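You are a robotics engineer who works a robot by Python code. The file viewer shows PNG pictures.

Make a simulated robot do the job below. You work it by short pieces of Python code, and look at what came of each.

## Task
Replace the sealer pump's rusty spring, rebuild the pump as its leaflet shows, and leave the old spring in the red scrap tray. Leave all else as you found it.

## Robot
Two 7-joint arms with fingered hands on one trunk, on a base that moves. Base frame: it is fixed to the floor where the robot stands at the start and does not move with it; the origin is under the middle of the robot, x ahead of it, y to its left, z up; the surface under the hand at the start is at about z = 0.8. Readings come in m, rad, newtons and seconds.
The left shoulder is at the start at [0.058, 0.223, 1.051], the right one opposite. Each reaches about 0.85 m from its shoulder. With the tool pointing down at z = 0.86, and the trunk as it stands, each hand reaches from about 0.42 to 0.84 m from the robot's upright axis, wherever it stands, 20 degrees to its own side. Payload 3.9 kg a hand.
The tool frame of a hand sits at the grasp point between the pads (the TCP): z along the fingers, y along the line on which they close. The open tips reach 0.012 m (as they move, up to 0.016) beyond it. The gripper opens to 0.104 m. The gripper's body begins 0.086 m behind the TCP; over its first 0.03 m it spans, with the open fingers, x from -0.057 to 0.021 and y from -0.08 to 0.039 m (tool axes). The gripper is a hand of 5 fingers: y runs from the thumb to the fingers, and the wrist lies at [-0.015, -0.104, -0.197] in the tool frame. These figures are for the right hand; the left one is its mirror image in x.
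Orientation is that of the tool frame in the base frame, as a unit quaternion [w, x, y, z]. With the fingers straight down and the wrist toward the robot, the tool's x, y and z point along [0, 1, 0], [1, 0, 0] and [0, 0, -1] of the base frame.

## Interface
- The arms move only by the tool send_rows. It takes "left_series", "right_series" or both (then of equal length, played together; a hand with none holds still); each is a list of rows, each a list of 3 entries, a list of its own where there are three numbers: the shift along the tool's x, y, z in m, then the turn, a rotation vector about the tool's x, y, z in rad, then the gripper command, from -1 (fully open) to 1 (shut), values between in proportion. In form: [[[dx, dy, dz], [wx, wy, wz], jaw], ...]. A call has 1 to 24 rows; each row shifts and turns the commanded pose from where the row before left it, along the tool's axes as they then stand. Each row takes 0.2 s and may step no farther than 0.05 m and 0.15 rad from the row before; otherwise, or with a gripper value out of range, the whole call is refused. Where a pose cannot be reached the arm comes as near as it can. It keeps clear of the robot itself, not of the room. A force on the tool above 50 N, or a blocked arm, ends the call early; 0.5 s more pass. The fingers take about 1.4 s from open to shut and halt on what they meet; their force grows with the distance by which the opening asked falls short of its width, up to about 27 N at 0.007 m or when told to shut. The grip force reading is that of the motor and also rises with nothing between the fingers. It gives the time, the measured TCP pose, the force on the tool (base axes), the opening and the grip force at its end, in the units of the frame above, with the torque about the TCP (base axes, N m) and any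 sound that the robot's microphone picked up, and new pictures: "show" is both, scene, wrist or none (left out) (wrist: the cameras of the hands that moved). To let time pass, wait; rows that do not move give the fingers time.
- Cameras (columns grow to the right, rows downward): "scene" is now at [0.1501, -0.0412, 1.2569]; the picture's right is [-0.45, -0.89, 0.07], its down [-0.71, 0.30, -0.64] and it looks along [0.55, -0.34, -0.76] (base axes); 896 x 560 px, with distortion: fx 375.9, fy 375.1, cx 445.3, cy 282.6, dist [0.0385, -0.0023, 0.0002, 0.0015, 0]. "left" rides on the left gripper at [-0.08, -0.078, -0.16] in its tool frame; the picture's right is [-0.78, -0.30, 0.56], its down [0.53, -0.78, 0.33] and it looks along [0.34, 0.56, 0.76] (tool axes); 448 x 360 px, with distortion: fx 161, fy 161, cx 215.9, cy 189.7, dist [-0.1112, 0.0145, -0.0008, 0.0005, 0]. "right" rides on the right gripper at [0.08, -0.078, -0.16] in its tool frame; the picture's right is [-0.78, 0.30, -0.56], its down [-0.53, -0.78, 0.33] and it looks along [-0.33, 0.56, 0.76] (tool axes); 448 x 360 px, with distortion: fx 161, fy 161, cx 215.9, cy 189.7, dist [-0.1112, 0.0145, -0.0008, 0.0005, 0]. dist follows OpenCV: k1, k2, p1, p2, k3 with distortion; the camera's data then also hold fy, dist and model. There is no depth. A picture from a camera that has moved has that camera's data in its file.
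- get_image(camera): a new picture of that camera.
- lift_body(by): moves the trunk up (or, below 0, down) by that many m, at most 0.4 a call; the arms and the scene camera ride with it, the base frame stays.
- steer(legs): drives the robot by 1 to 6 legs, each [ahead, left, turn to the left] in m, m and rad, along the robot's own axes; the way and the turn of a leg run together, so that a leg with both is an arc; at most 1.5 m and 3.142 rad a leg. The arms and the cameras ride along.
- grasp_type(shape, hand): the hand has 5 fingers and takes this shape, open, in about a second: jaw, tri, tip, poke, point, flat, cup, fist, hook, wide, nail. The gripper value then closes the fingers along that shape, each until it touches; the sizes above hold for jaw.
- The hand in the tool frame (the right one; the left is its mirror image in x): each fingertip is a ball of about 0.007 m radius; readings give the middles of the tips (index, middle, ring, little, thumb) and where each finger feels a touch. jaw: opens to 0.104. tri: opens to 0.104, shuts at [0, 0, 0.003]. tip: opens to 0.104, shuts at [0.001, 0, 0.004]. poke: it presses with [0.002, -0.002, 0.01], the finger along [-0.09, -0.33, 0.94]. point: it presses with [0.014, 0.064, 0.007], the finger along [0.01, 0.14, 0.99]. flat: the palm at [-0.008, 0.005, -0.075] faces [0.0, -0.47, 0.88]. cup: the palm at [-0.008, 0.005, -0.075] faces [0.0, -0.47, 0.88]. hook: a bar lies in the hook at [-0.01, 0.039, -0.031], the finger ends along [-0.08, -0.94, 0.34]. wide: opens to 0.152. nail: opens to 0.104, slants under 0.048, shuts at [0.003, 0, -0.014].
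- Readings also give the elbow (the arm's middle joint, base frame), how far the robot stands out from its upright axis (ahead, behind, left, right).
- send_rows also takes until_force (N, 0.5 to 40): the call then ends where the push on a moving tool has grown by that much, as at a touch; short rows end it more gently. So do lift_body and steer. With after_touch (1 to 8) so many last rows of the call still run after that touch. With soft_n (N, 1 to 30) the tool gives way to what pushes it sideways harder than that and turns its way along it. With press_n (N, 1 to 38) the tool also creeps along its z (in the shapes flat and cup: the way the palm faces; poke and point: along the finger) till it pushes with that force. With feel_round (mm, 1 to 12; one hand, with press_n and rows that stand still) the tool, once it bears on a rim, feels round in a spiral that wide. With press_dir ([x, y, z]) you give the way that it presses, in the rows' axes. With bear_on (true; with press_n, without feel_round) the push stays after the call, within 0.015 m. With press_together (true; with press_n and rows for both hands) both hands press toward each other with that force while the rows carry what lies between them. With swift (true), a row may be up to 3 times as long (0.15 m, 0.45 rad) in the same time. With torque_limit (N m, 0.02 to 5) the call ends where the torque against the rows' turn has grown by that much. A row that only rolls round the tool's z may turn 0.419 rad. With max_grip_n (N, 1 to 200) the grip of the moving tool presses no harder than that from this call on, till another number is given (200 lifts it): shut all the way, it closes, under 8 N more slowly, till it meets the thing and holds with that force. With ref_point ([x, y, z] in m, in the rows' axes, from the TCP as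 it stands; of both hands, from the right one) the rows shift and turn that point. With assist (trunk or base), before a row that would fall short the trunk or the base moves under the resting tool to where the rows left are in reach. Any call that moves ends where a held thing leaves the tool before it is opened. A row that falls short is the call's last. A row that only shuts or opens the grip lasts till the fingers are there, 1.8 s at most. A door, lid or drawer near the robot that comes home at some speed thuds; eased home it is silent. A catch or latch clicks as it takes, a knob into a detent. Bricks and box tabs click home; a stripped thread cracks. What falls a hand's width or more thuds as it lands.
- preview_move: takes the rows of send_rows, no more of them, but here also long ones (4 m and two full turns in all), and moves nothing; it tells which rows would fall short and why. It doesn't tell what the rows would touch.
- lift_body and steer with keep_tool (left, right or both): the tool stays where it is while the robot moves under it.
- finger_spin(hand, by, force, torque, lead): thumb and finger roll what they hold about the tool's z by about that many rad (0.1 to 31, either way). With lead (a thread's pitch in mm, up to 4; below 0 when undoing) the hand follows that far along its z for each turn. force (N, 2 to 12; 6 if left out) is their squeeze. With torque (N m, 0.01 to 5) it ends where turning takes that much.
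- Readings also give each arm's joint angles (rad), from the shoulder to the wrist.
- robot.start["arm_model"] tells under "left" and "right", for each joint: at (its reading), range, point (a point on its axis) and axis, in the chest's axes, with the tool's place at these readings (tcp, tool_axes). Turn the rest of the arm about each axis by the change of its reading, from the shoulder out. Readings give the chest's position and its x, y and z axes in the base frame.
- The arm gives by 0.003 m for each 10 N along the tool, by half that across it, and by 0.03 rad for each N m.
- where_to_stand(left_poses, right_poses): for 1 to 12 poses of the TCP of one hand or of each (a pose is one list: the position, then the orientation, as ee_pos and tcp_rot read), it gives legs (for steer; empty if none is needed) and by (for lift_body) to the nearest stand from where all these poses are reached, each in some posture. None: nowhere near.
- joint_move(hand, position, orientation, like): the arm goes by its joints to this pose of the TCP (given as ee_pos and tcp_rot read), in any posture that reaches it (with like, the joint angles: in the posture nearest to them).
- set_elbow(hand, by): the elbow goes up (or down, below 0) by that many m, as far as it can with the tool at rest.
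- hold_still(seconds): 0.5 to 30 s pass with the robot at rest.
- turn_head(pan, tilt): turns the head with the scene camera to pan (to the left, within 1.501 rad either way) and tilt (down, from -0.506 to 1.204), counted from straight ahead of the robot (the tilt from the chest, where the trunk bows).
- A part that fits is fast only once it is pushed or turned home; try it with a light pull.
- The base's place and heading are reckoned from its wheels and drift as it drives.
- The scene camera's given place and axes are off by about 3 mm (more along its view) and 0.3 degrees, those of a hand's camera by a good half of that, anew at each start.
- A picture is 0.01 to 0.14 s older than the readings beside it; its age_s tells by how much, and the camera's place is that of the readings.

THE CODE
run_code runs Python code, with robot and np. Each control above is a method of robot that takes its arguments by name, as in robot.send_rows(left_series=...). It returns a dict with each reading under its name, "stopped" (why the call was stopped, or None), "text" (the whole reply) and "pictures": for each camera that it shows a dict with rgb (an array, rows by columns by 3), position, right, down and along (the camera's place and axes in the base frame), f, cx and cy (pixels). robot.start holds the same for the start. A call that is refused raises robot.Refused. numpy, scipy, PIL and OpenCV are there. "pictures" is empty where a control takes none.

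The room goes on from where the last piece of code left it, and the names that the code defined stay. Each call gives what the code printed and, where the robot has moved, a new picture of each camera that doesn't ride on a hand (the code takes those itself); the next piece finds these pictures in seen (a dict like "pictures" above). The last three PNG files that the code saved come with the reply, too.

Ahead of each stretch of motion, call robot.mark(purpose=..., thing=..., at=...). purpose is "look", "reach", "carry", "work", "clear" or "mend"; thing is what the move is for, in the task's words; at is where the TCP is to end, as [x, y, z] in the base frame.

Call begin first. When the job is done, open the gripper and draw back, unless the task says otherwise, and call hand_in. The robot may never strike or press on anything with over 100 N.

Request:
begin()

```text
The code runs in /workdir/runs/start0.
clock: 0.0
left_ee_pos: [0.4965, -0.0797, 1.1293]
left_tcp_rot: [-0.001, 0.708, 0.707, -0.001]
left_wrist_force: [0.8, 0.2, 0.7]
left_torque: [0.02, 0.0, 0.0]
left_gripper_width: 0.1036
left_grasp_force: 0.1
left_shape: jaw
left_fingertips: [[-0.0059, 0.0577, 0.0027], [0.0109, 0.0592, 0.0035], [0.028, 0.0602, 0.0002], [0.0425, 0.0575, -0.0185], [0.0002, -0.059, 0.0023]]
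left_joint angles: [2.04, -0.059, -1.007, 1.335, 1.051, -2.012, 1.176]
left_elbow: [0.3678, 0.1846, 1.1576]
right_ee_pos: [0.3523, -0.3648, 1.1533]
right_tcp_rot: [0.0, 0.708, 0.706, -0.001]
right_wrist_force: [0.4, -0.3, -0.4]
right_torque: [0.01, -0.01, -0.01]
right_gripper_width: 0.1036
right_grasp_force: 0.0
right_shape: jaw
right_fingertips: [[0.0056, 0.0581, 0.0027], [-0.0109, 0.0591, 0.0038], [-0.0281, 0.0589, -0.0006], [-0.0433, 0.0573, -0.0185], [-0.0001, -0.0585, 0.0024]]
right_joint angles: [2.243, 1.286, -0.976, 1.946, 1.709, -2.012, 0.677]
right_elbow: [0.1492, -0.533, 1.1124]
trunk travel left (down, up): [-0.175, 0.216]
robot x, y, heading: [0.0036, -0.0001, 0.002]
stands out: [0.574, 0.424, 0.282, 0.608]
chest position: [0.0206, -0.0037, 1.0572]
chest axes: [[0.9858, 0.0004, -0.1679], [0.0, 1.0, 0.0023], [0.1679, -0.0022, 0.9858]]
head pan, tilt: [-0.473, 0.723]
at 0 s; pictures: scene
```

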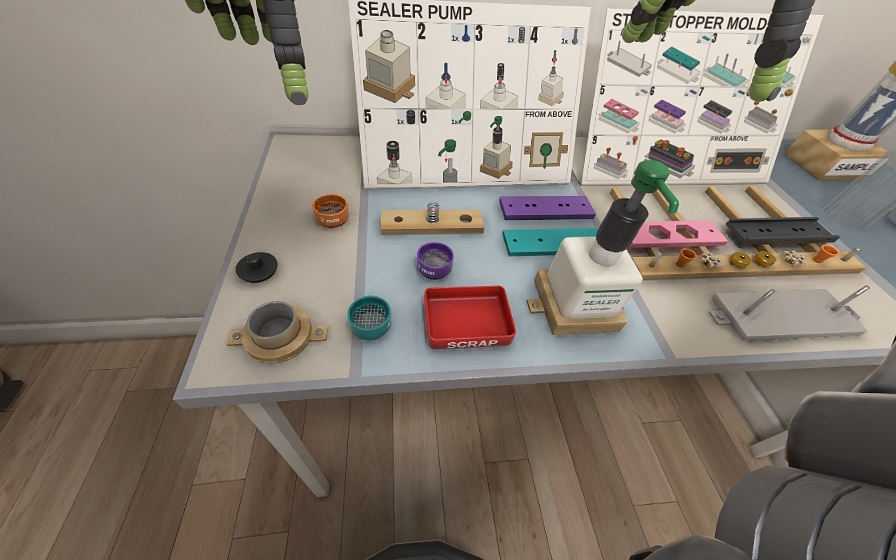

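```python
import numpy as np, cv2, json
from PIL import Image
print(robot.start.keys())
p=robot.start['pictures']['scene']
print({k:v for k,v in p.items() if k!='rgb'})
print(robot.start['arm_model'])
im=p['rgb']
def crop(im,x0,y0,x1,y1,s,fn):
    Image.fromarray(im[y0:y1,x0:x1]).resize(((x1-x0)*s,(y1-y0)*s),Image.LANCZOS).save(fn)
crop(im,340,0,610,195,5,'a.png')
crop(im,500,140,720,350,5,'b.png')
crop(im,360,180,520,360,6,'c.png')
```

```text
dict_keys(['stopped', 'text', 'clock', 'left_ee_pos', 'left_tcp_rot', 'left_wrist_force', 'left_torque', 'left_gripper_width', 'left_grasp_force', 'left_shape', 'left_fingertips', 'left_joint angles', 'left_elbow', 'right_ee_pos', 'right_tcp_rot', 'right_wrist_force', 'right_torque', 'right_gripper_width', 'right_grasp_force', 'right_shape', 'right_fingertips', 'right_joint angles', 'right_elbow', 'trunk travel left (down, up)', 'robot x, y, heading', 'stands out', 'chest position', 'chest axes', 'head pan, tilt', 'pictures', 'arm_model'])
{'position': array([ 0.1501, -0.0412,  1.2569]), 'right': array([-0.4489, -0.8905,  0.0744]), 'down': array([-0.7062,  0.3025, -0.6401]), 'along': array([ 0.5475, -0.3399, -0.7647]), 'f': 375.9, 'cx': 445.3, 'cy': 282.6, 'fy': 375.1, 'dist': array([ 0.0385, -0.0023,  0.0002,  0.0015,  0.    ]), 'model': 'radial', 'age_s': 0.025}
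{'left': {'at': [2.03942, -0.05986, -1.00671, 1.3357, 1.05121, -2.01184, 1.17688], 'range': [[-1.15192, 2.96706], [-0.40143, 2.56563], [-2.56563, 2.56563], [0.03491, 2.51327], [-2.86234, 2.86234], [-2.00713, 2.00713], [-3.00197, 3.00197]], 'point': [[0.0385, 0.1559, 0.0001], [0.0385, 0.2254, -0.0001], [0.126, 0.2196, 0.0444], [0.3243, 0.1892, 0.1572], [0.3359, 0.1114, 0.217], [0.321, -0.0599, 0.3297], [0.361, -0.0601, 0.292]], 'axis': [[-0.0004, -1.0, 0.0022], [-0.4529, 0.0022, 0.8915], [-0.8899, 0.0592, -0.4523], [0.354, -0.5356, -0.7667], [0.0724, 0.833, -0.5485], [-0.6336, -0.3862, -0.6703], [-0.7275, 0.0026, 0.6861]], 'slides': [False, False, False, False, False, False, False], 'tcp': [0.4571, -0.0756, 0.1529], 'tool_axes': [[0.0001, 1.0, -0.0037], [0.9858, 0.0006, 0.1681], [0.1681, -0.0037, -0.9858]]}, 'right': {'at': [2.24327, 1.28631, -0.97564, 1.94534, 1.7092, -2.01271, 0.67684], 'range': [[-1.15192, 2.96706], [-0.40143, 2.56563], [-2.56563, 2.56563], [0.03491, 2.51327], [-2.86234, 2.86234], [-2.00713, 2.00713], [-3.00197, 3.00197]], 'point': [[0.0384, -0.1511, 0.0008], [0.0383, -0.2207, 0.0009], [0.0599, -0.315, 0.0184], [0.1155, -0.5303, 0.0777], [0.1382, -0.4914, 0.1656], [0.1737, -0.3743, 0.3309], [0.2137, -0.3745, 0.2932]], 'axis': [[-0.0004, -1.0, 0.0022], [0.624, -0.002, -0.7814], [0.2189, -0.9595, 0.1773], [-0.9373, -0.1563, 0.3116], [0.1724, 0.5691, 0.804], [0.4294, -0.778, 0.4586], [0.7276, -0.0028, -0.686]], 'slides': [False, False, False, False, False, False, False], 'tcp': [0.3098, -0.36, 0.154], 'tool_axes': [[0.0003, 1.0, -0.0038], [0.9857, 0.0004, 0.1682], [0.1682, -0.0038, -0.9857]]}}
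at 0 s; pictures: a.png, b.png, c.png
```

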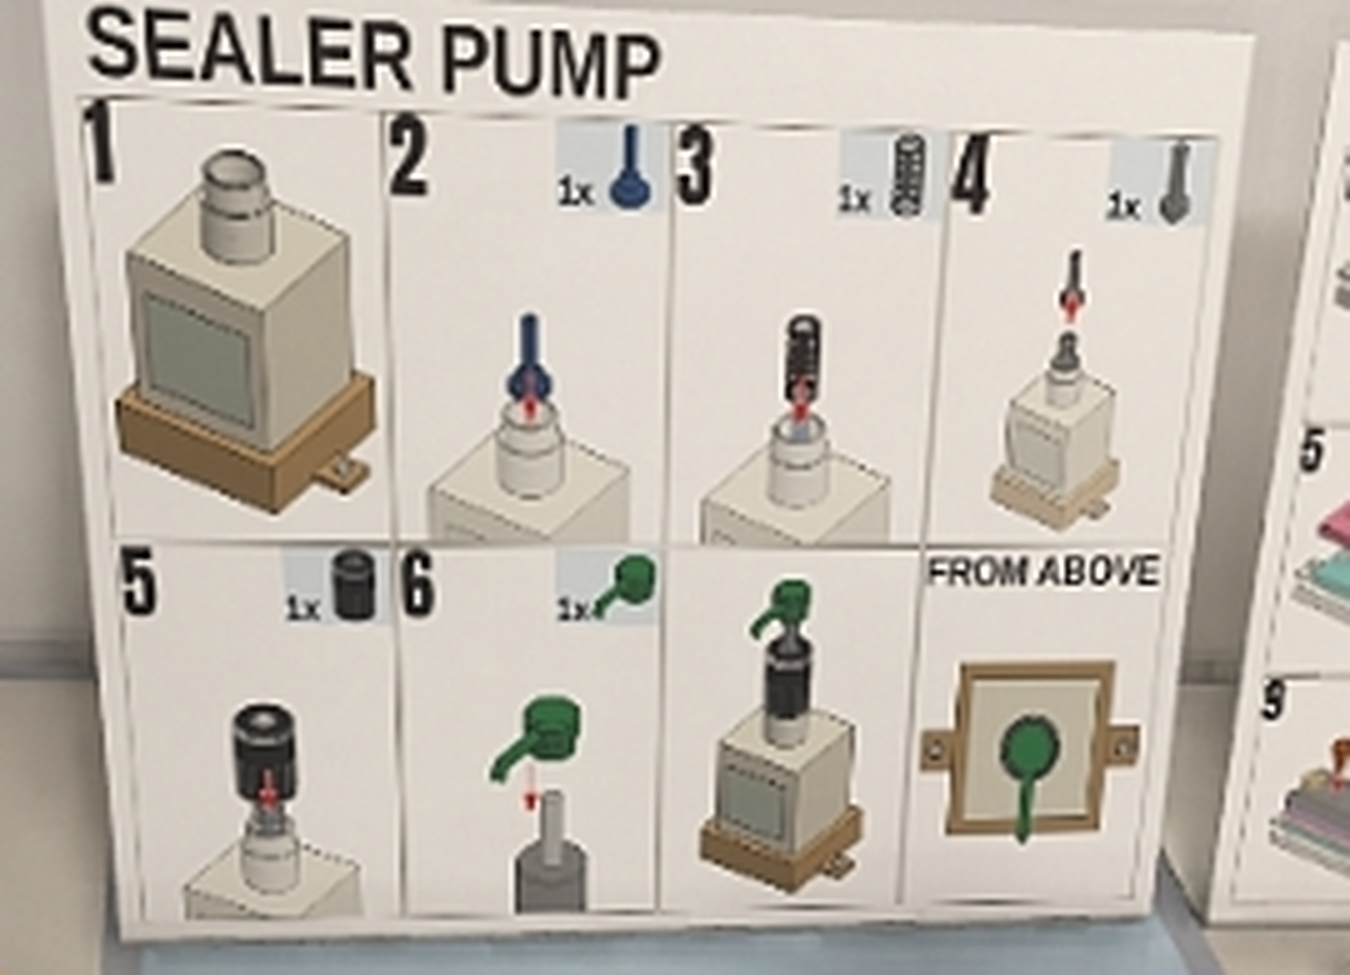

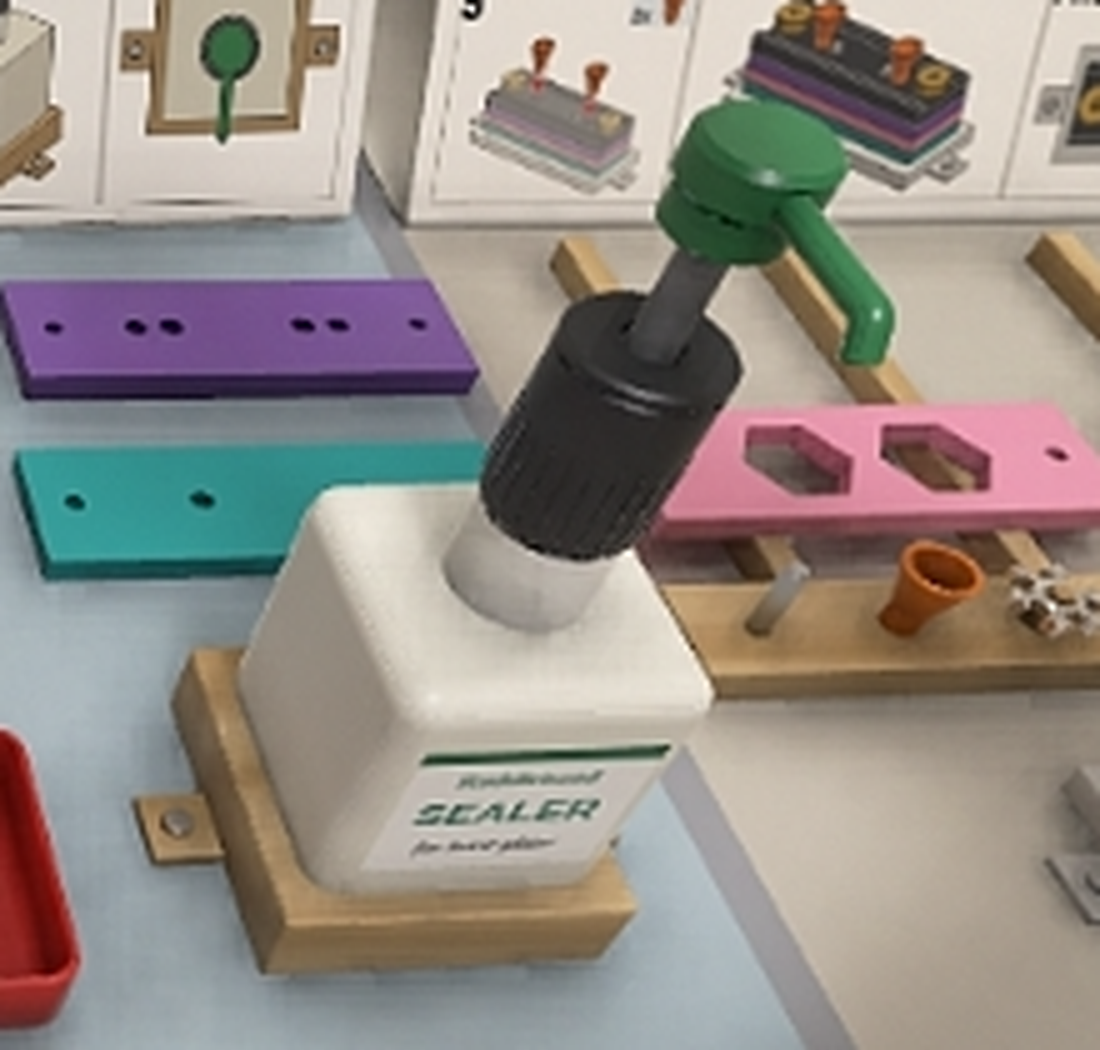

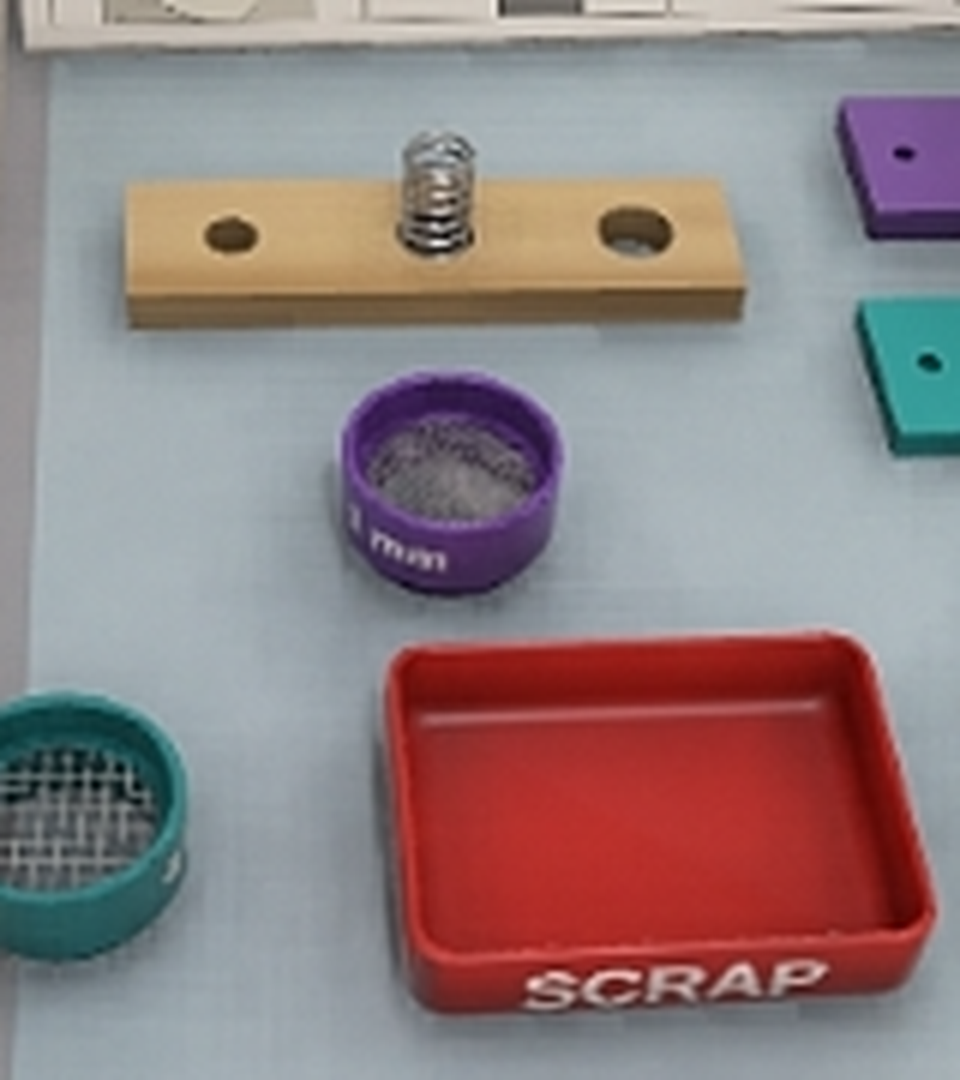

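```python
P0={}
for c in ['left','right','scene']:
    r=robot.get_image(camera=c)
    p=r['pictures'][c]; P0[c]=p
    print(c,{k:v for k,v in p.items() if k!='rgb'})
    if c!='scene':
        Image.fromarray(p['rgb']).resize((448*3,360*3),Image.LANCZOS).save(c+'.png')
print(r['text'])
```

```text
left {'position': array([ 0.4196, -0.1617,  1.2895]), 'right': array([-0.2956, -0.776 , -0.5572]), 'down': array([-0.7781,  0.5339, -0.331 ]), 'along': array([ 0.5543,  0.3357, -0.7617]), 'f': 161.0, 'cx': 215.9, 'cy': 189.7, 'fy': 161.0, 'dist': array([-0.1112,  0.0145, -0.0008,  0.0005,  0.    ]), 'model': 'radial', 'age_s': 0.022}
right {'position': array([ 0.2754, -0.2861,  1.3143]), 'right': array([ 0.2976, -0.7756,  0.5567]), 'down': array([-0.7767, -0.5357, -0.3313]), 'along': array([ 0.5553, -0.3338, -0.7618]), 'f': 161.0, 'cx': 215.9, 'cy': 189.7, 'fy': 161.0, 'dist': array([-0.1112,  0.0145, -0.0008,  0.0005,  0.    ]), 'model': 'radial', 'age_s': 0.027}
scene {'position': array([ 0.1501, -0.0412,  1.2569]), 'right': array([-0.4489, -0.8905,  0.0744]), 'down': array([-0.7062,  0.3025, -0.6401]), 'along': array([ 0.5475, -0.3399, -0.7647]), 'f': 375.9, 'cx': 445.3, 'cy': 282.6, 'fy': 375.1, 'dist': array([ 0.0385, -0.0023,  0.0002,  0.0015,  0.    ]), 'model': 'radial', 'age_s': 0.025}
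taken
at 0 s; pictures: left.png, right.png
```

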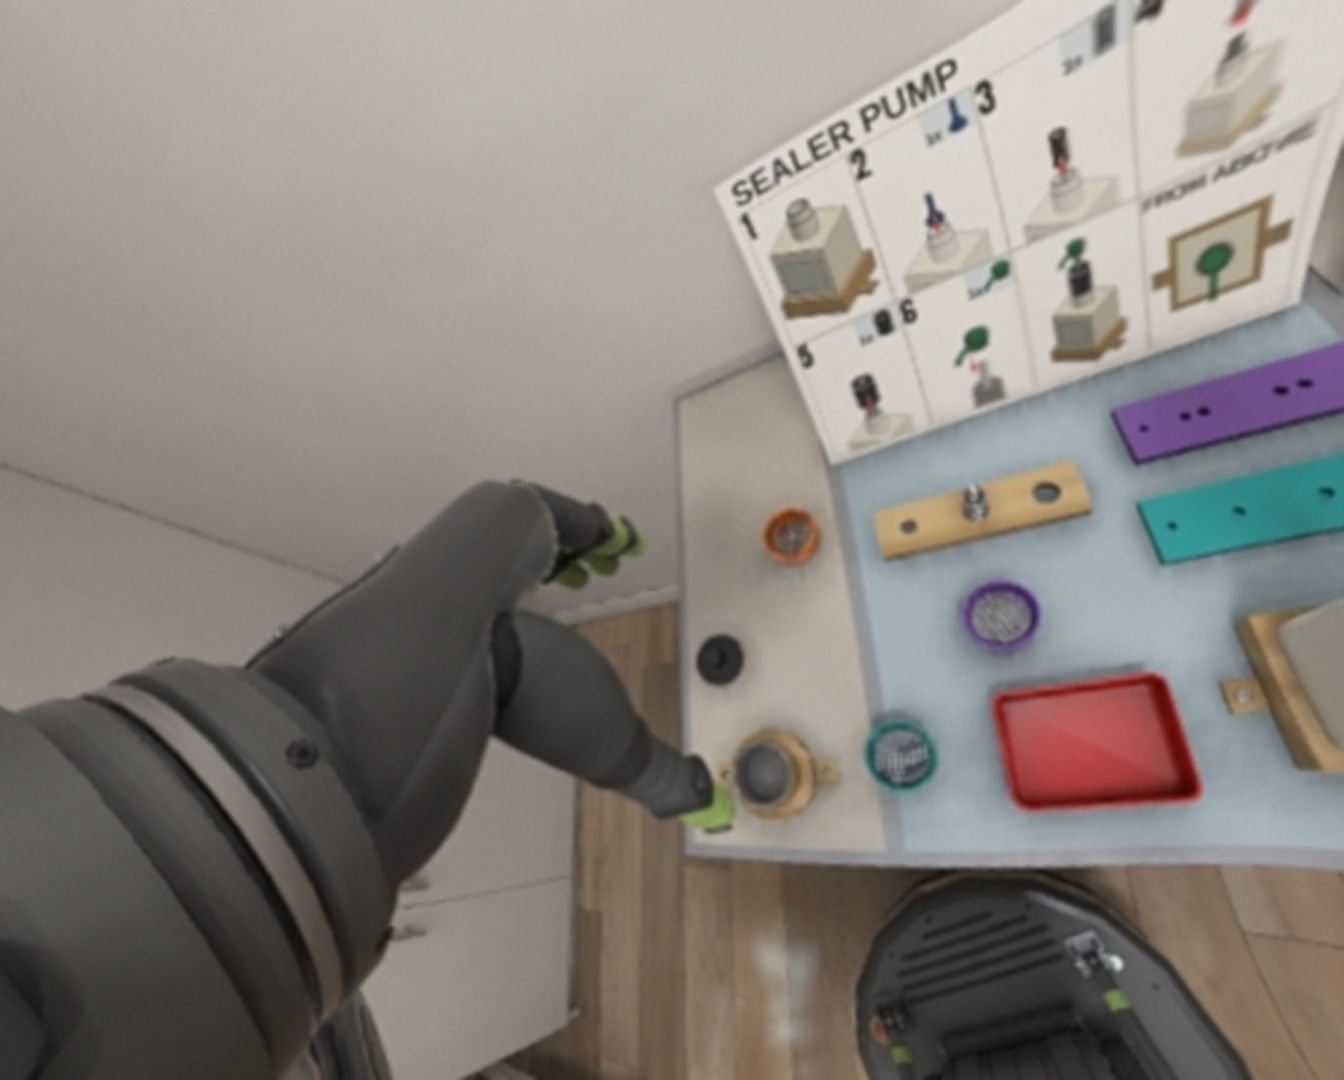

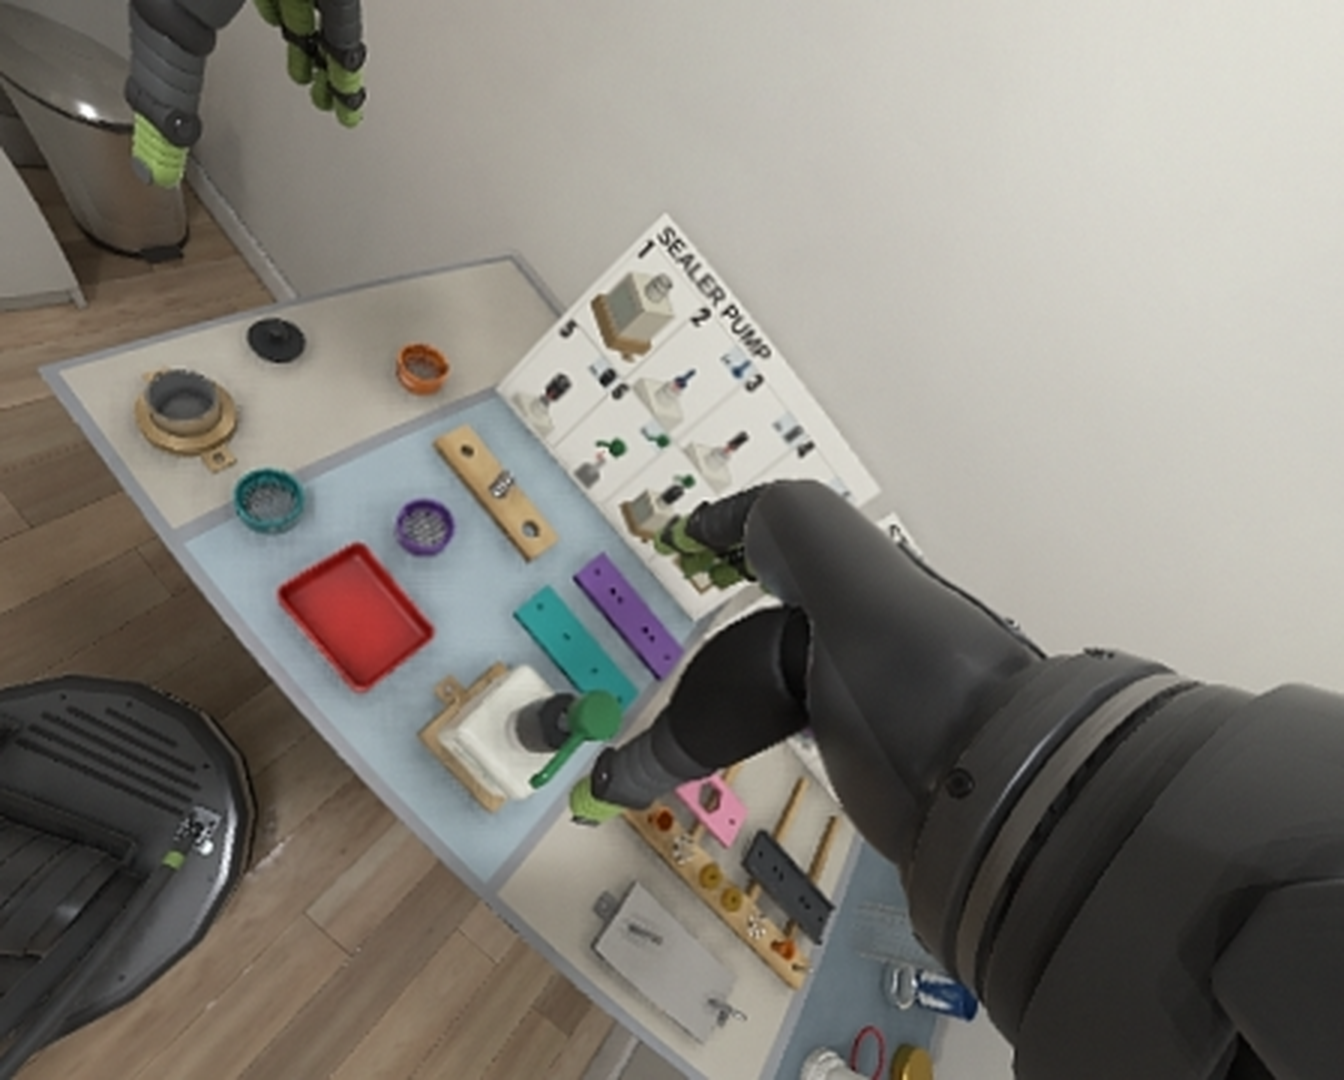

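```python
from scipy.spatial.transform import Rotation as Rot
def Kof(p): return np.array([[p['f'],0,p['cx']],[0,p.get('fy',p['f']),p['cy']],[0,0,1.]])
def Rof(p): return np.stack([p['right'],p['down'],p['along']],1)
def ray(p,u,v):
    x=cv2.undistortPointsIter(np.array([[[u,v]]],float),Kof(p),np.array(p['dist'],float),None,None,(cv2.TERM_CRITERIA_COUNT|cv2.TERM_CRITERIA_EPS,100,1e-10))[0,0]
    d=Rof(p)@np.array([x[0],x[1],1.]); return np.array(p['position']),d/np.linalg.norm(d)
def proj(p,X):
    X=np.atleast_2d(X).astype(float); c=(X-p['position'])@np.linalg.inv(Rof(p)).T
    return cv2.projectPoints(c,np.zeros(3),np.zeros(3),Kof(p),np.array(p['dist'],float))[0][:,0]
def onz(p,u,v,z):
    o,d=ray(p,u,v); return o+d*(z-o[2])/d[2]
def tri(obs):
    A=np.zeros((3,3));b=np.zeros(3)
    for p,u,v in obs:
        o,d=ray(p,u,v);M=np.eye(3)-np.outer(d,d);A+=M;b+=M@o
    X=np.linalg.solve(A,b)
    return X,[np.round(proj(p,X)[0]-[u,v],1) for p,u,v in obs]
np.set_printoptions(precision=4,suppress=True)
S,L,R=P0['scene'],P0['left'],P0['right']
def s3(x,y): return ((x+.5)/3-.5,(y+.5)/3-.5)
def cc(x,y,x0,y0,s): return (x0+(x+.5)/s-.5,y0+(y+.5)/s-.5)
pts={
'holeL':[(S,*cc(231,234,360,180,6)),(L,*s3(908,526)),(R,*s3(467,451))],
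'holeR':[(S,*cc(636,230,360,180,6)),(L,*s3(1046,492)),(R,*s3(531,529))],
'springtop':[(S,*cc(438,150,360,180,6)),(L,*s3(974,494)),(R,*s3(507,481))],
'screwL':[(S,*cc(176,823,500,140,5)),(L,*s3(1243,695)),(R,*s3(451,692))],
'headtop':[(S,*cc(765,140,500,140,5)),(R,*s3(598,715))],
'nozzle':[(S,*cc(866,355,500,140,5)),(R,*s3(535,783))],
'tablecorner':[(S,174,400),(L,*s3(686,853)),(R,*s3(40,369))],
'tealhole':[(S,*cc(74,501,500,140,5)),(L,*s3(1172,525)),(R,*s3(540,606))],
'purple1':[(S,*cc(54,328,500,140,5)),(L,*s3(1143,428)),(R,*s3(598,572))],
'leafBL':[(S,364,188),(L,*s3(832,464)),(R,*s3(497,389))],
'leafTR':[(S,591,7),(R,*s3(880,492))],
}
for k,v in pts.items(): print(k,*tri(v))
```

```text
holeL [ 0.6334 -0.2288  0.8122] [array([0.5, 0.3]), array([-0.1, -0.3]), array([-0.3, -0.2])]
holeR [ 0.5894 -0.3412  0.814 ] [array([ 0.2, -0.1]), array([-0.1, -0.5]), array([-0.4,  0.2])]
springtop [ 0.6124 -0.2862  0.8407] [array([1.1, 1. ]), array([ 0. , -0.2]), array([-0.1, -0.7])]
screwL [ 0.3825 -0.353   0.8003] [array([0.7, 0.2]), array([ 0.2, -1.3]), array([-1., -0.])]
headtop [ 0.359  -0.4083  1.0434] [array([-1. , -0.4]), array([0. , 0.6])]
nozzle [ 0.3092 -0.393   1.0287] [array([-1.9, -0.7]), array([0. , 1.1])]
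tablecorner [0.4494 0.1347 0.7877] [array([1.6, 0.1]), array([ 0.2, -1. ]), array([-2. , -0.6])]
tealhole [ 0.5098 -0.3951  0.8115] [array([-0.1, -0.6]), array([-0.4, -0.3]), array([-0.3,  0.5])]
purple1 [ 0.5924 -0.4407  0.8115] [array([ 0.1, -0.2]), array([-0. , -0.6]), array([-0.4,  0.2])]
leafBL [ 0.7541 -0.2074  0.8   ] [array([0.9, 0.4]), array([-0.3, -0.3]), array([-0.3, -0.1])]
leafTR [ 0.7422 -0.6385  1.0711] [array([-0.1, -0.1]), array([-0. ,  0.1])]
at 0 s; pictures: none, as the robot has not moved
```

```python
def zoom(p,x0,y0,x1,y1,s,fn,curves=(),pts=(),gamma=1.0,grid=0):
    im=p['rgb'][y0:y1,x0:x1]
    im=cv2.resize(im,None,fx=s,fy=s,interpolation=cv2.INTER_CUBIC)
    if gamma!=1: im=(255*(im/255.)**gamma).astype(np.uint8)
    im=np.ascontiguousarray(im)
    cols=[(255,0,0),(255,255,0),(0,255,255),(255,0,255),(0,255,0),(255,128,0)]
    for i,c in enumerate(curves):
        q=(proj(p,c)-[x0,y0]+.5)*s-.5
        cv2.polylines(im,[np.round(q*16).astype(np.int32)],False,cols[i%6],1,cv2.LINE_AA,4)
    for i,c in enumerate(pts):
        q=(proj(p,c)[0]-[x0,y0]+.5)*s-.5
        cv2.drawMarker(im,tuple(int(round(t)) for t in q),cols[i%6],cv2.MARKER_CROSS,14,1)
    if fn: Image.fromarray(im).save(fn)
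    return im
def circ(x,y,z,r,n=60):
    t=np.linspace(0,2*np.pi,n); return np.stack([x+r*np.cos(t),y+r*np.sin(t),z+0*t],1)
zoom(S,575,150,695,280,9,'a.png',gamma=0.65)
zoom(R,150,210,220,280,14,'b.png',gamma=0.65)
zoom(S,415,20,595,190,7,'c.png')
```

```text
at 0 s; pictures: a.png, b.png, c.png
```

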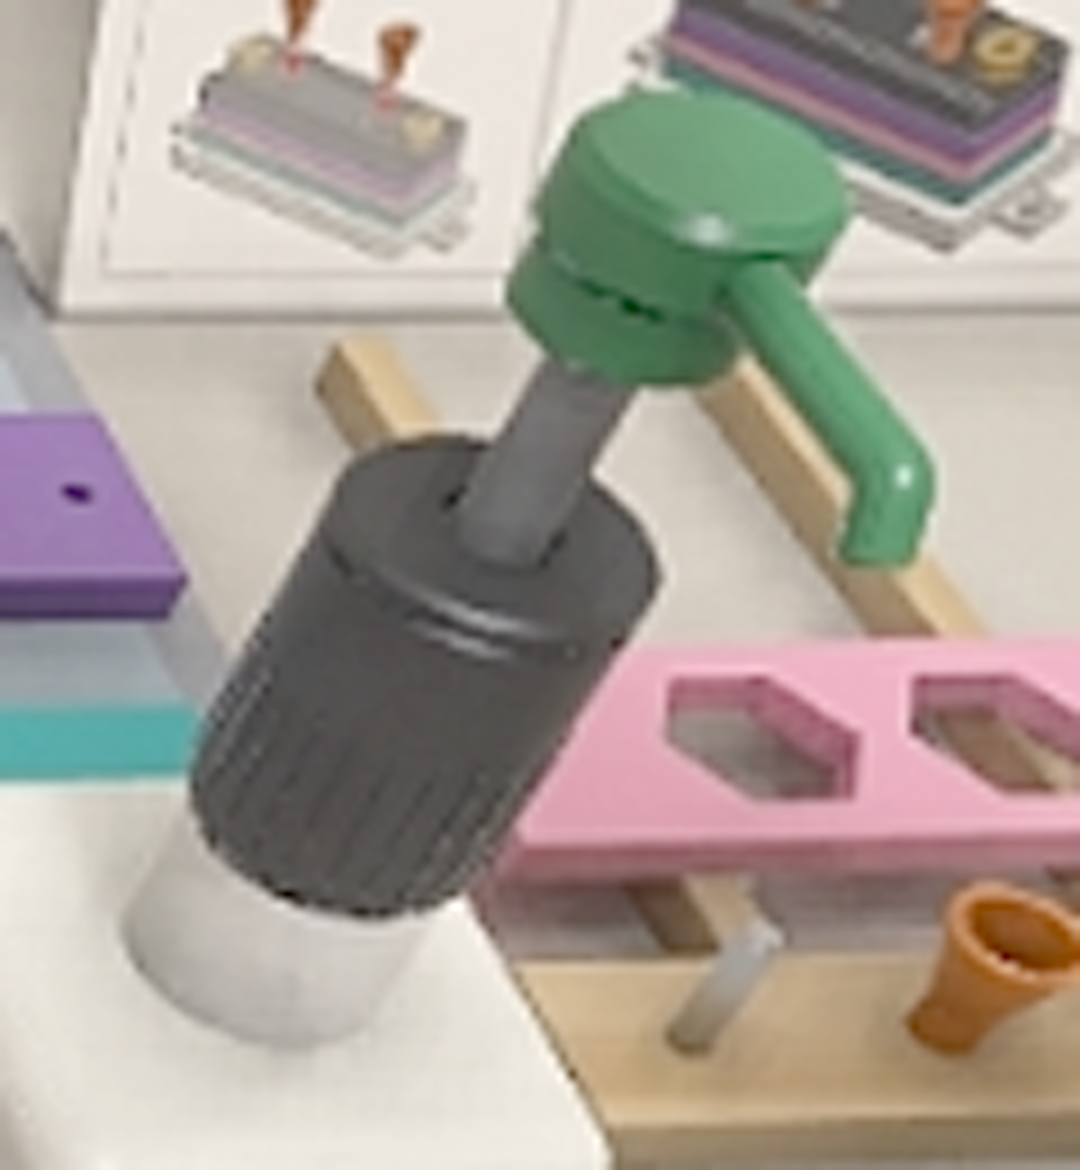

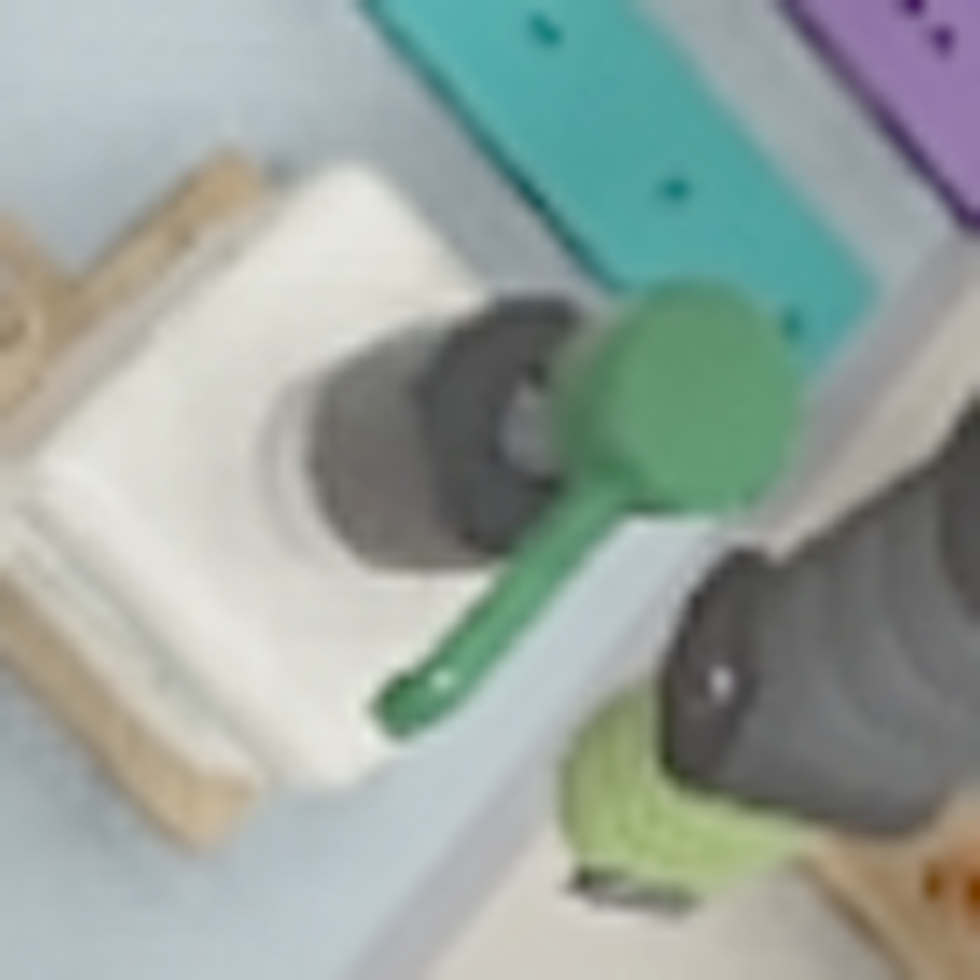

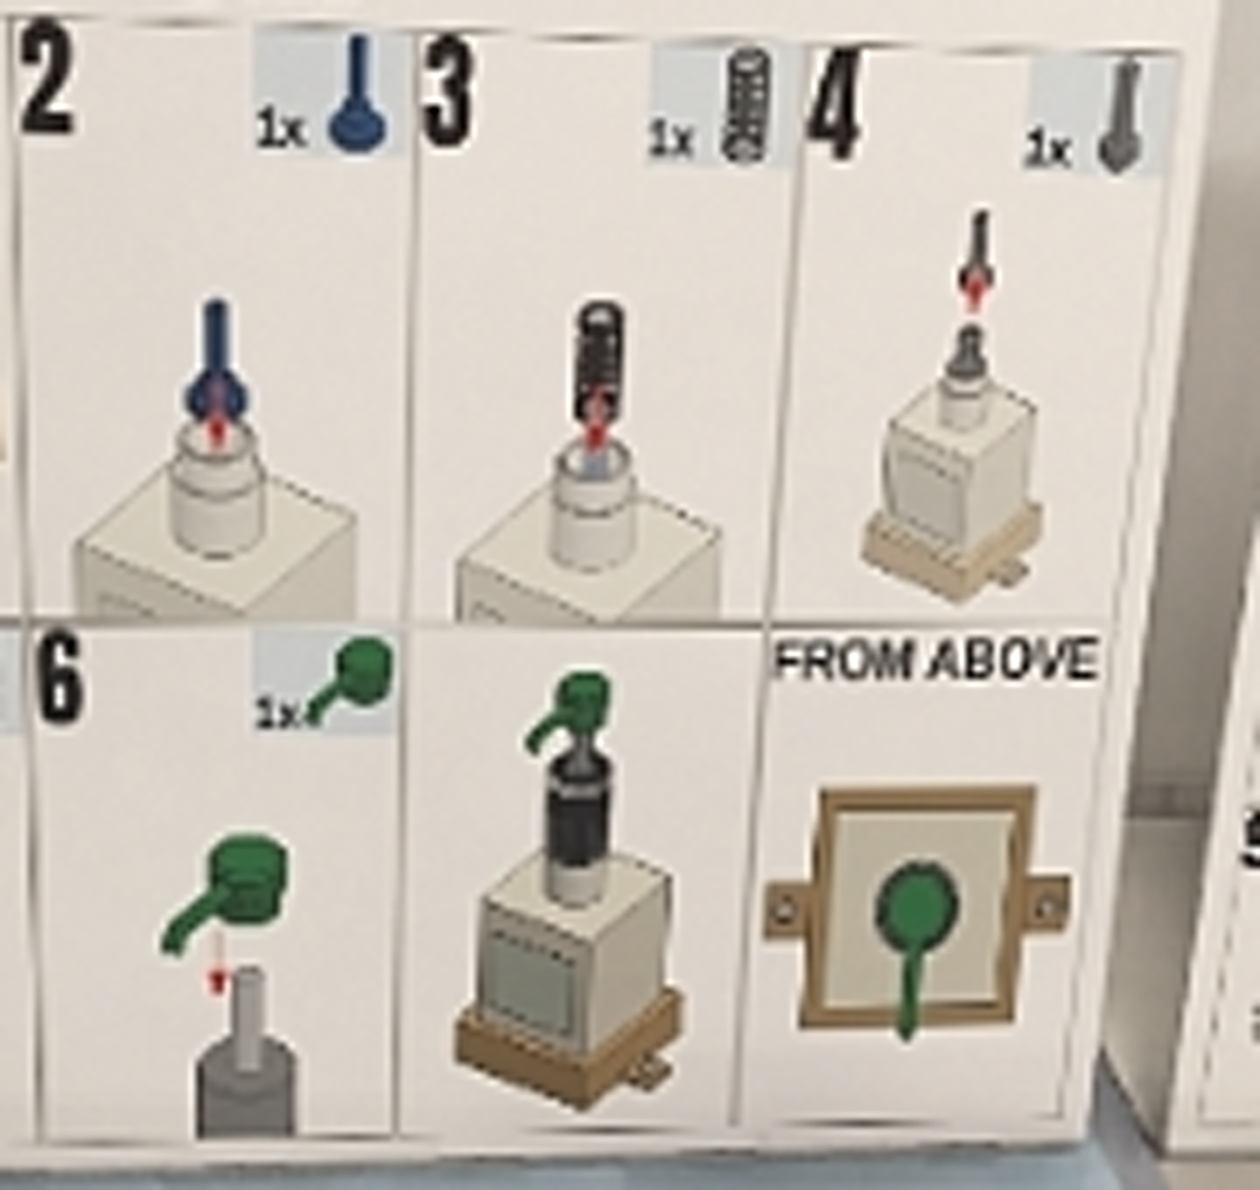

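```python
from scipy.optimize import least_squares
def A_(pts,x0,y0,s): return [cc(x,y,x0,y0,s) for x,y in pts]
# circles: name -> list of (cam, pixel)
obs={
'htop':[(S,q) for q in A_([(575,128),(610,100),(680,88),(760,103),(825,150),(850,200),(800,250),(720,245),(630,210),(580,165)],575,150,9)]+[(R,q) for q in A_([(700,283),(770,320),(802,410),(780,485),(725,515),(640,480),(607,400),(630,318)],150,210,14)],
'hbot':[(S,q) for q in A_([(507,300),(540,343),(600,375),(660,386),(715,376)],575,150,9)],
'hmid':[(S,q) for q in A_([(537,225),(570,275),(630,305),(700,318)],575,150,9)],
'ctop':[(S,q) for q in A_([(340,475),(380,443),(440,434),(620,500),(660,570),(620,635),(540,648),(450,625),(370,575),(333,520)],575,150,9)]+[(R,q) for q in A_([(530,297),(460,325),(420,410),(440,505),(490,548)],150,210,14)],
'cbot':[(S,q) for q in A_([(189,790),(215,850),(280,898),(360,918),(430,908)],575,150,9)]+[(R,q) for q in A_([(345,368),(310,450),(335,530),(400,568)],150,210,14)],
'nbot':[(S,q) for q in A_([(124,935),(150,995),(220,1038),(290,1048),(350,1030)],575,150,9)]+[(R,q) for q in A_([(285,390),(266,460),(290,530)],150,210,14)],
}
names=list(obs)
init={'htop':(1.043,.016),'hbot':(1.018,.014),'hmid':(1.03,.016),'ctop':(.99,.021),'cbot':(.94,.021),'nbot':(.91,.019)}
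def res(v):
    out=[]
    for i,n in enumerate(names):
        z,r=v[2+2*i:4+2*i]
        for p,q in obs[n]:
            X=onz(p,*q,z); out.append((np.hypot(X[0]-v[0],X[1]-v[1])-r)*1000)
    return out
f=least_squares(res,[.359,-.408]+[t for n in names for t in init[n]],x_scale=.001)
print(f.x[:2],np.std(f.fun))
for i,n in enumerate(names): print(n,f.x[2+2*i:4+2*i])
cur=[circ(*f.x[:2],*f.x[2+2*i:4+2*i]) for i in range(len(names))]
zoom(S,575,150,695,280,9,'a.png',gamma=0.65,curves=cur)
zoom(R,150,210,220,280,14,'b.png',gamma=0.65,curves=cur)
# ortho
def ortho(p,z,fn,x0=.2,x1=.8,y0=-.7,y1=.1,res=.0007):
    xs=np.arange(x1,x0,-res);ys=np.arange(y1,y0,-res)
    X,Y=np.meshgrid(xs,ys,indexing='ij')
    q=proj(p,np.stack([X.ravel(),Y.ravel(),0*X.ravel()+z],1)).reshape(*X.shape,2).astype(np.float32)
    im=cv2.remap(p['rgb'],q[...,0],q[...,1],cv2.INTER_CUBIC)
    for x in np.arange(np.ceil(x0/.05)*.05,x1,.05):
        r=int((x1-x)/res); cv2.line(im,(0,r),(im.shape[1],r),(0,0,0),1); cv2.putText(im,'%.2f'%x,(2,r-2),0,.45,(0,0,255),1)
    for y in np.arange(np.ceil(y0/.05)*.05,y1,.05):
        c=int((y1-y)/res); cv2.line(im,(c,0),(c,im.shape[0]),(0,0,0),1); cv2.putText(im,'%.2f'%y,(c+2,12),0,.45,(0,0,255),1)
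    Image.fromarray(im).save(fn)
ortho(R,.797,'c.png')
```

```text
[ 0.3606 -0.4127] 1.361963241068595
htop [1.0408 0.0158]
hbot [1.0196 0.0138]
hmid [1.0286 0.0131]
ctop [0.9855 0.0209]
cbot [0.9329 0.0185]
nbot [0.9049 0.0179]
at 0 s; pictures: a.png, b.png, c.png
```

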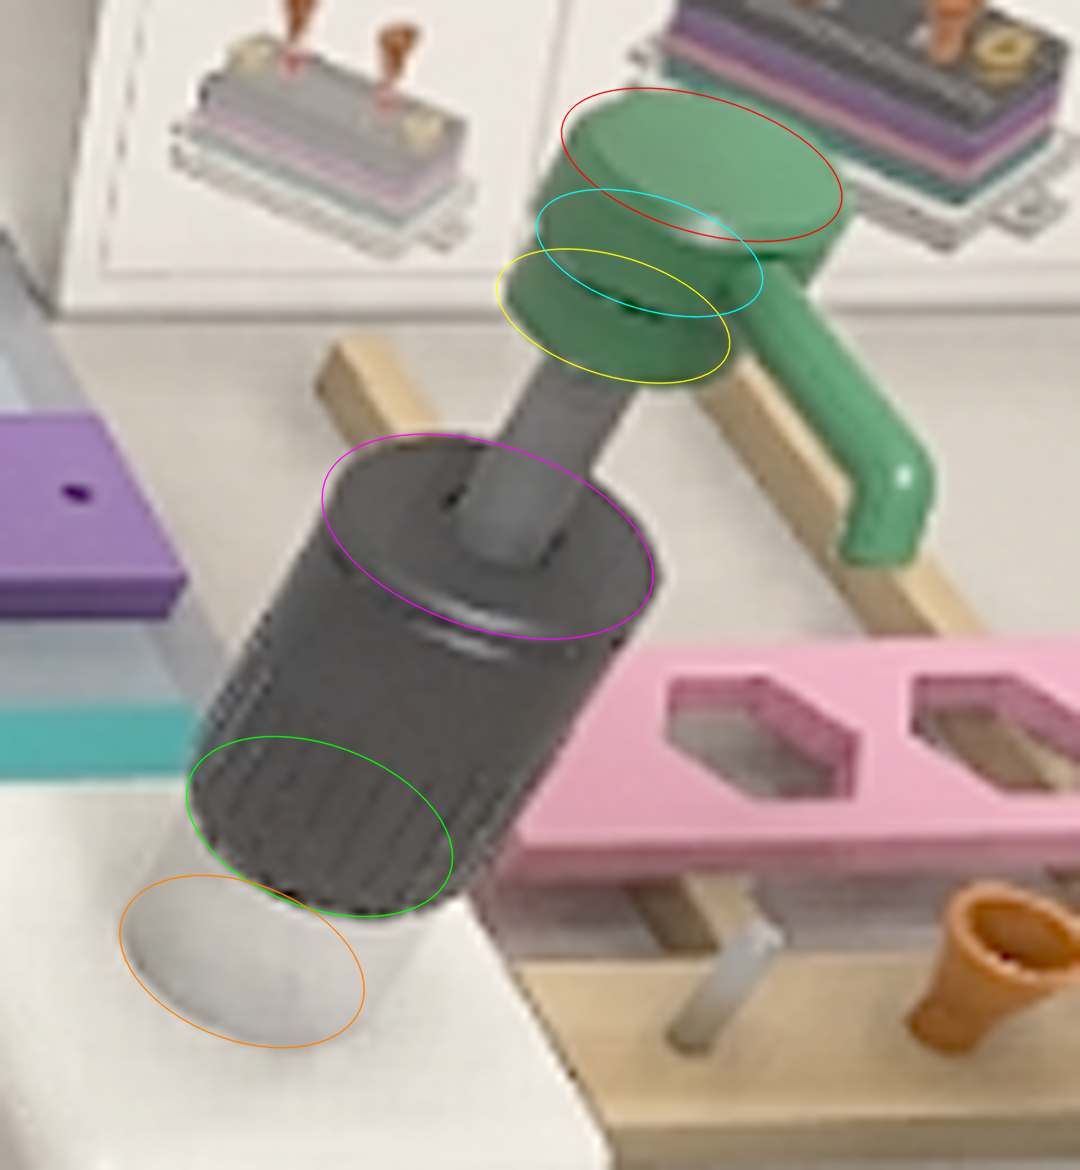

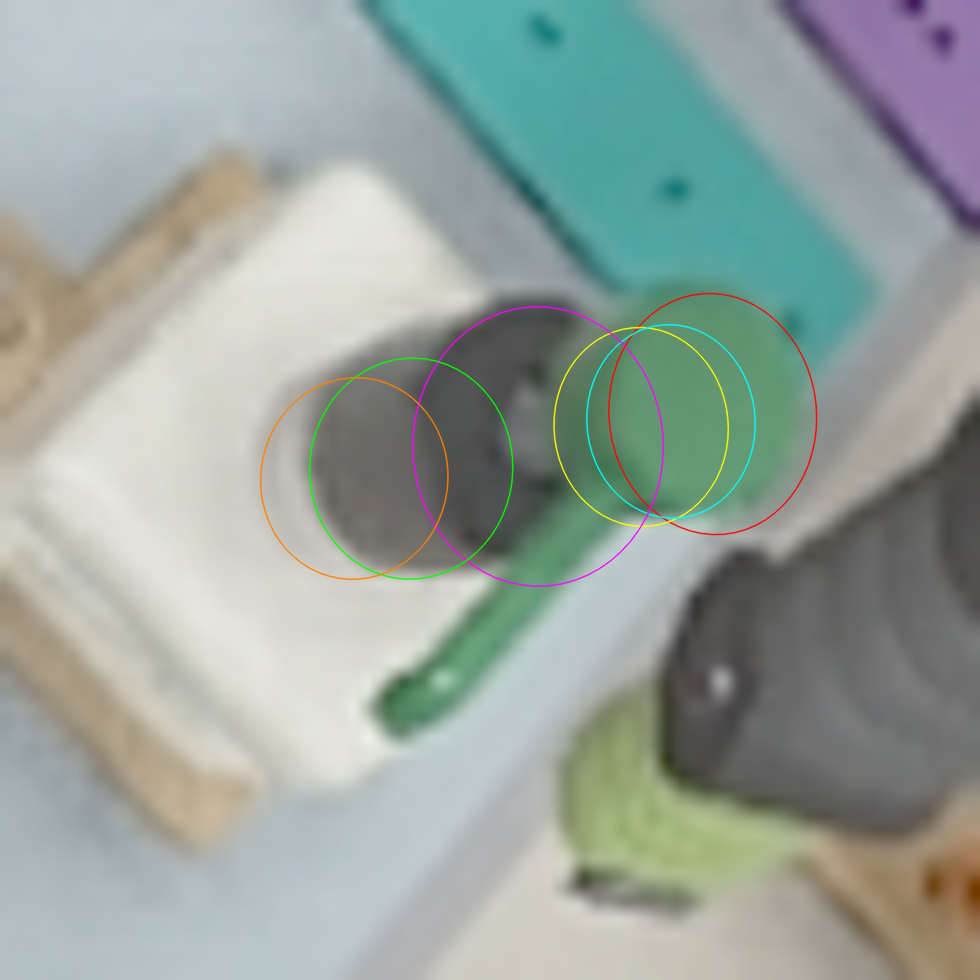

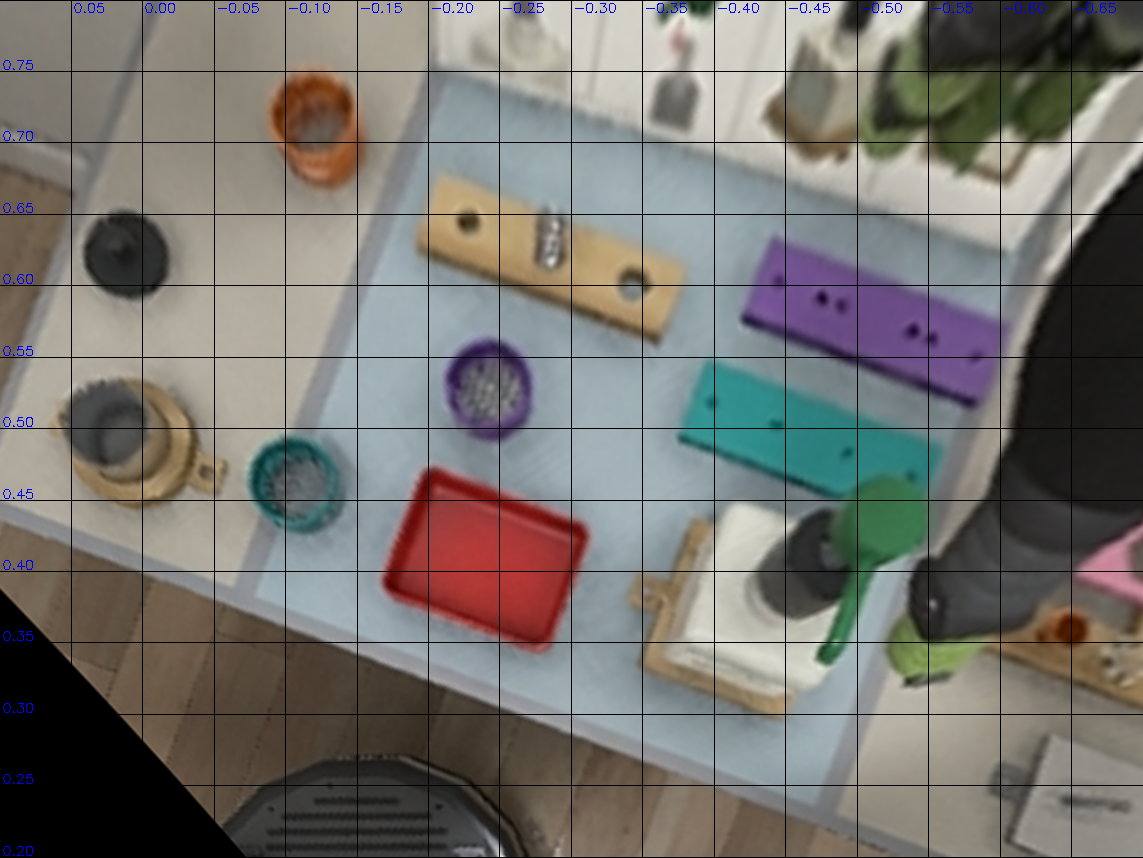

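```python
AM=robot.start['arm_model']
last=robot.start
def chest(r): return np.array(r['chest position']),np.array(r['chest axes']).T
def fk(h,q,ch):
    m=AM[h]; Rm=np.eye(3); t=np.zeros(3)
    for i in range(7):
        a=np.array(m['axis'][i]);a=a/np.linalg.norm(a);pt=np.array(m['point'][i])
        Ri=Rot.from_rotvec(a*(q[i]-m['at'][i])).as_matrix()
        t=t+Rm@(pt-Ri@pt); Rm=Rm@Ri
    P=Rm@np.array(m['tcp'])+t; A=Rm@np.array(m['tool_axes']).T
    return ch[0]+ch[1]@P, ch[1]@A
print(fk('right',last['right_joint angles'],chest(last)))
def down(psi_deg):
    s=np.radians(psi_deg); y=np.array([np.cos(s),np.sin(s),0]); z=np.array([0,0,-1.]); return np.stack([np.cross(y,z),y,z],1)
def q2R(q): return Rot.from_quat([q[1],q[2],q[3],q[0]]).as_matrix()
def R2q(M): q=Rot.from_matrix(M).as_quat(); return [q[3],q[0],q[1],q[2]]
def ik(h,P,A,q0,ch):
    rg=np.array(AM[h]['range'])
    def f(q):
        p,a=fk(h,q,ch); return np.r_[(p-P)*10,Rot.from_matrix(a@A.T).as_rotvec(),0.003*(q-q0)]
    s=least_squares(f,np.clip(q0,rg[:,0]+1e-3,rg[:,1]-1e-3),bounds=(rg[:,0],rg[:,1]),max_nfev=40)
    return s.x,np.linalg.norm(s.fun[:6])
q0=np.array(last['right_joint angles'])
for name,P in [('pump',[.36,-.411,.975]),('pumphi',[.36,-.411,1.10]),('rackL',[.633,-.229,.88]),('spot',[.5,-.33,.82])]:
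    for dz in [0,.1]:
        ch=chest(last); ch=(ch[0]+[0,0,dz],ch[1]); out=[]
        for psi in range(-90,181,30):
            q,e=ik('right',np.array(P),down(psi),q0,ch); out.append('%d:%s'%(psi,'ok' if e<.01 else '--'))
        print(name,dz,' '.join(out))
```

```text
(array([ 0.352 , -0.3637,  1.156 ]), array([[-0.0009,  0.9999,  0.0005],
       [ 1.    ,  0.0009, -0.002 ],
       [-0.0019,  0.0005, -1.    ]]))
pump 0 -90:ok -60:ok -30:ok 0:ok 30:ok 60:ok 90:ok 120:ok 150:ok 180:--
pump 0.1 -90:ok -60:ok -30:ok 0:ok 30:ok 60:ok 90:ok 120:ok 150:ok 180:ok
pumphi 0 -90:-- -60:-- -30:ok 0:ok 30:ok 60:ok 90:ok 120:-- 150:-- 180:--
pumphi 0.1 -90:-- -60:ok -30:ok 0:ok 30:ok 60:ok 90:ok 120:ok 150:-- 180:--
rackL 0 -90:ok -60:ok -30:ok 0:ok 30:ok 60:ok 90:ok 120:-- 150:-- 180:--
rackL 0.1 -90:ok -60:ok -30:ok 0:ok 30:ok 60:ok 90:ok 120:-- 150:-- 180:--
spot 0 -90:ok -60:ok -30:ok 0:ok 30:ok 60:ok 90:ok 120:ok 150:ok 180:ok
spot 0.1 -90:ok -60:ok -30:ok 0:ok 30:ok 60:ok 90:ok 120:ok 150:ok 180:ok
at 0 s; pictures: none, as the robot has not moved
```

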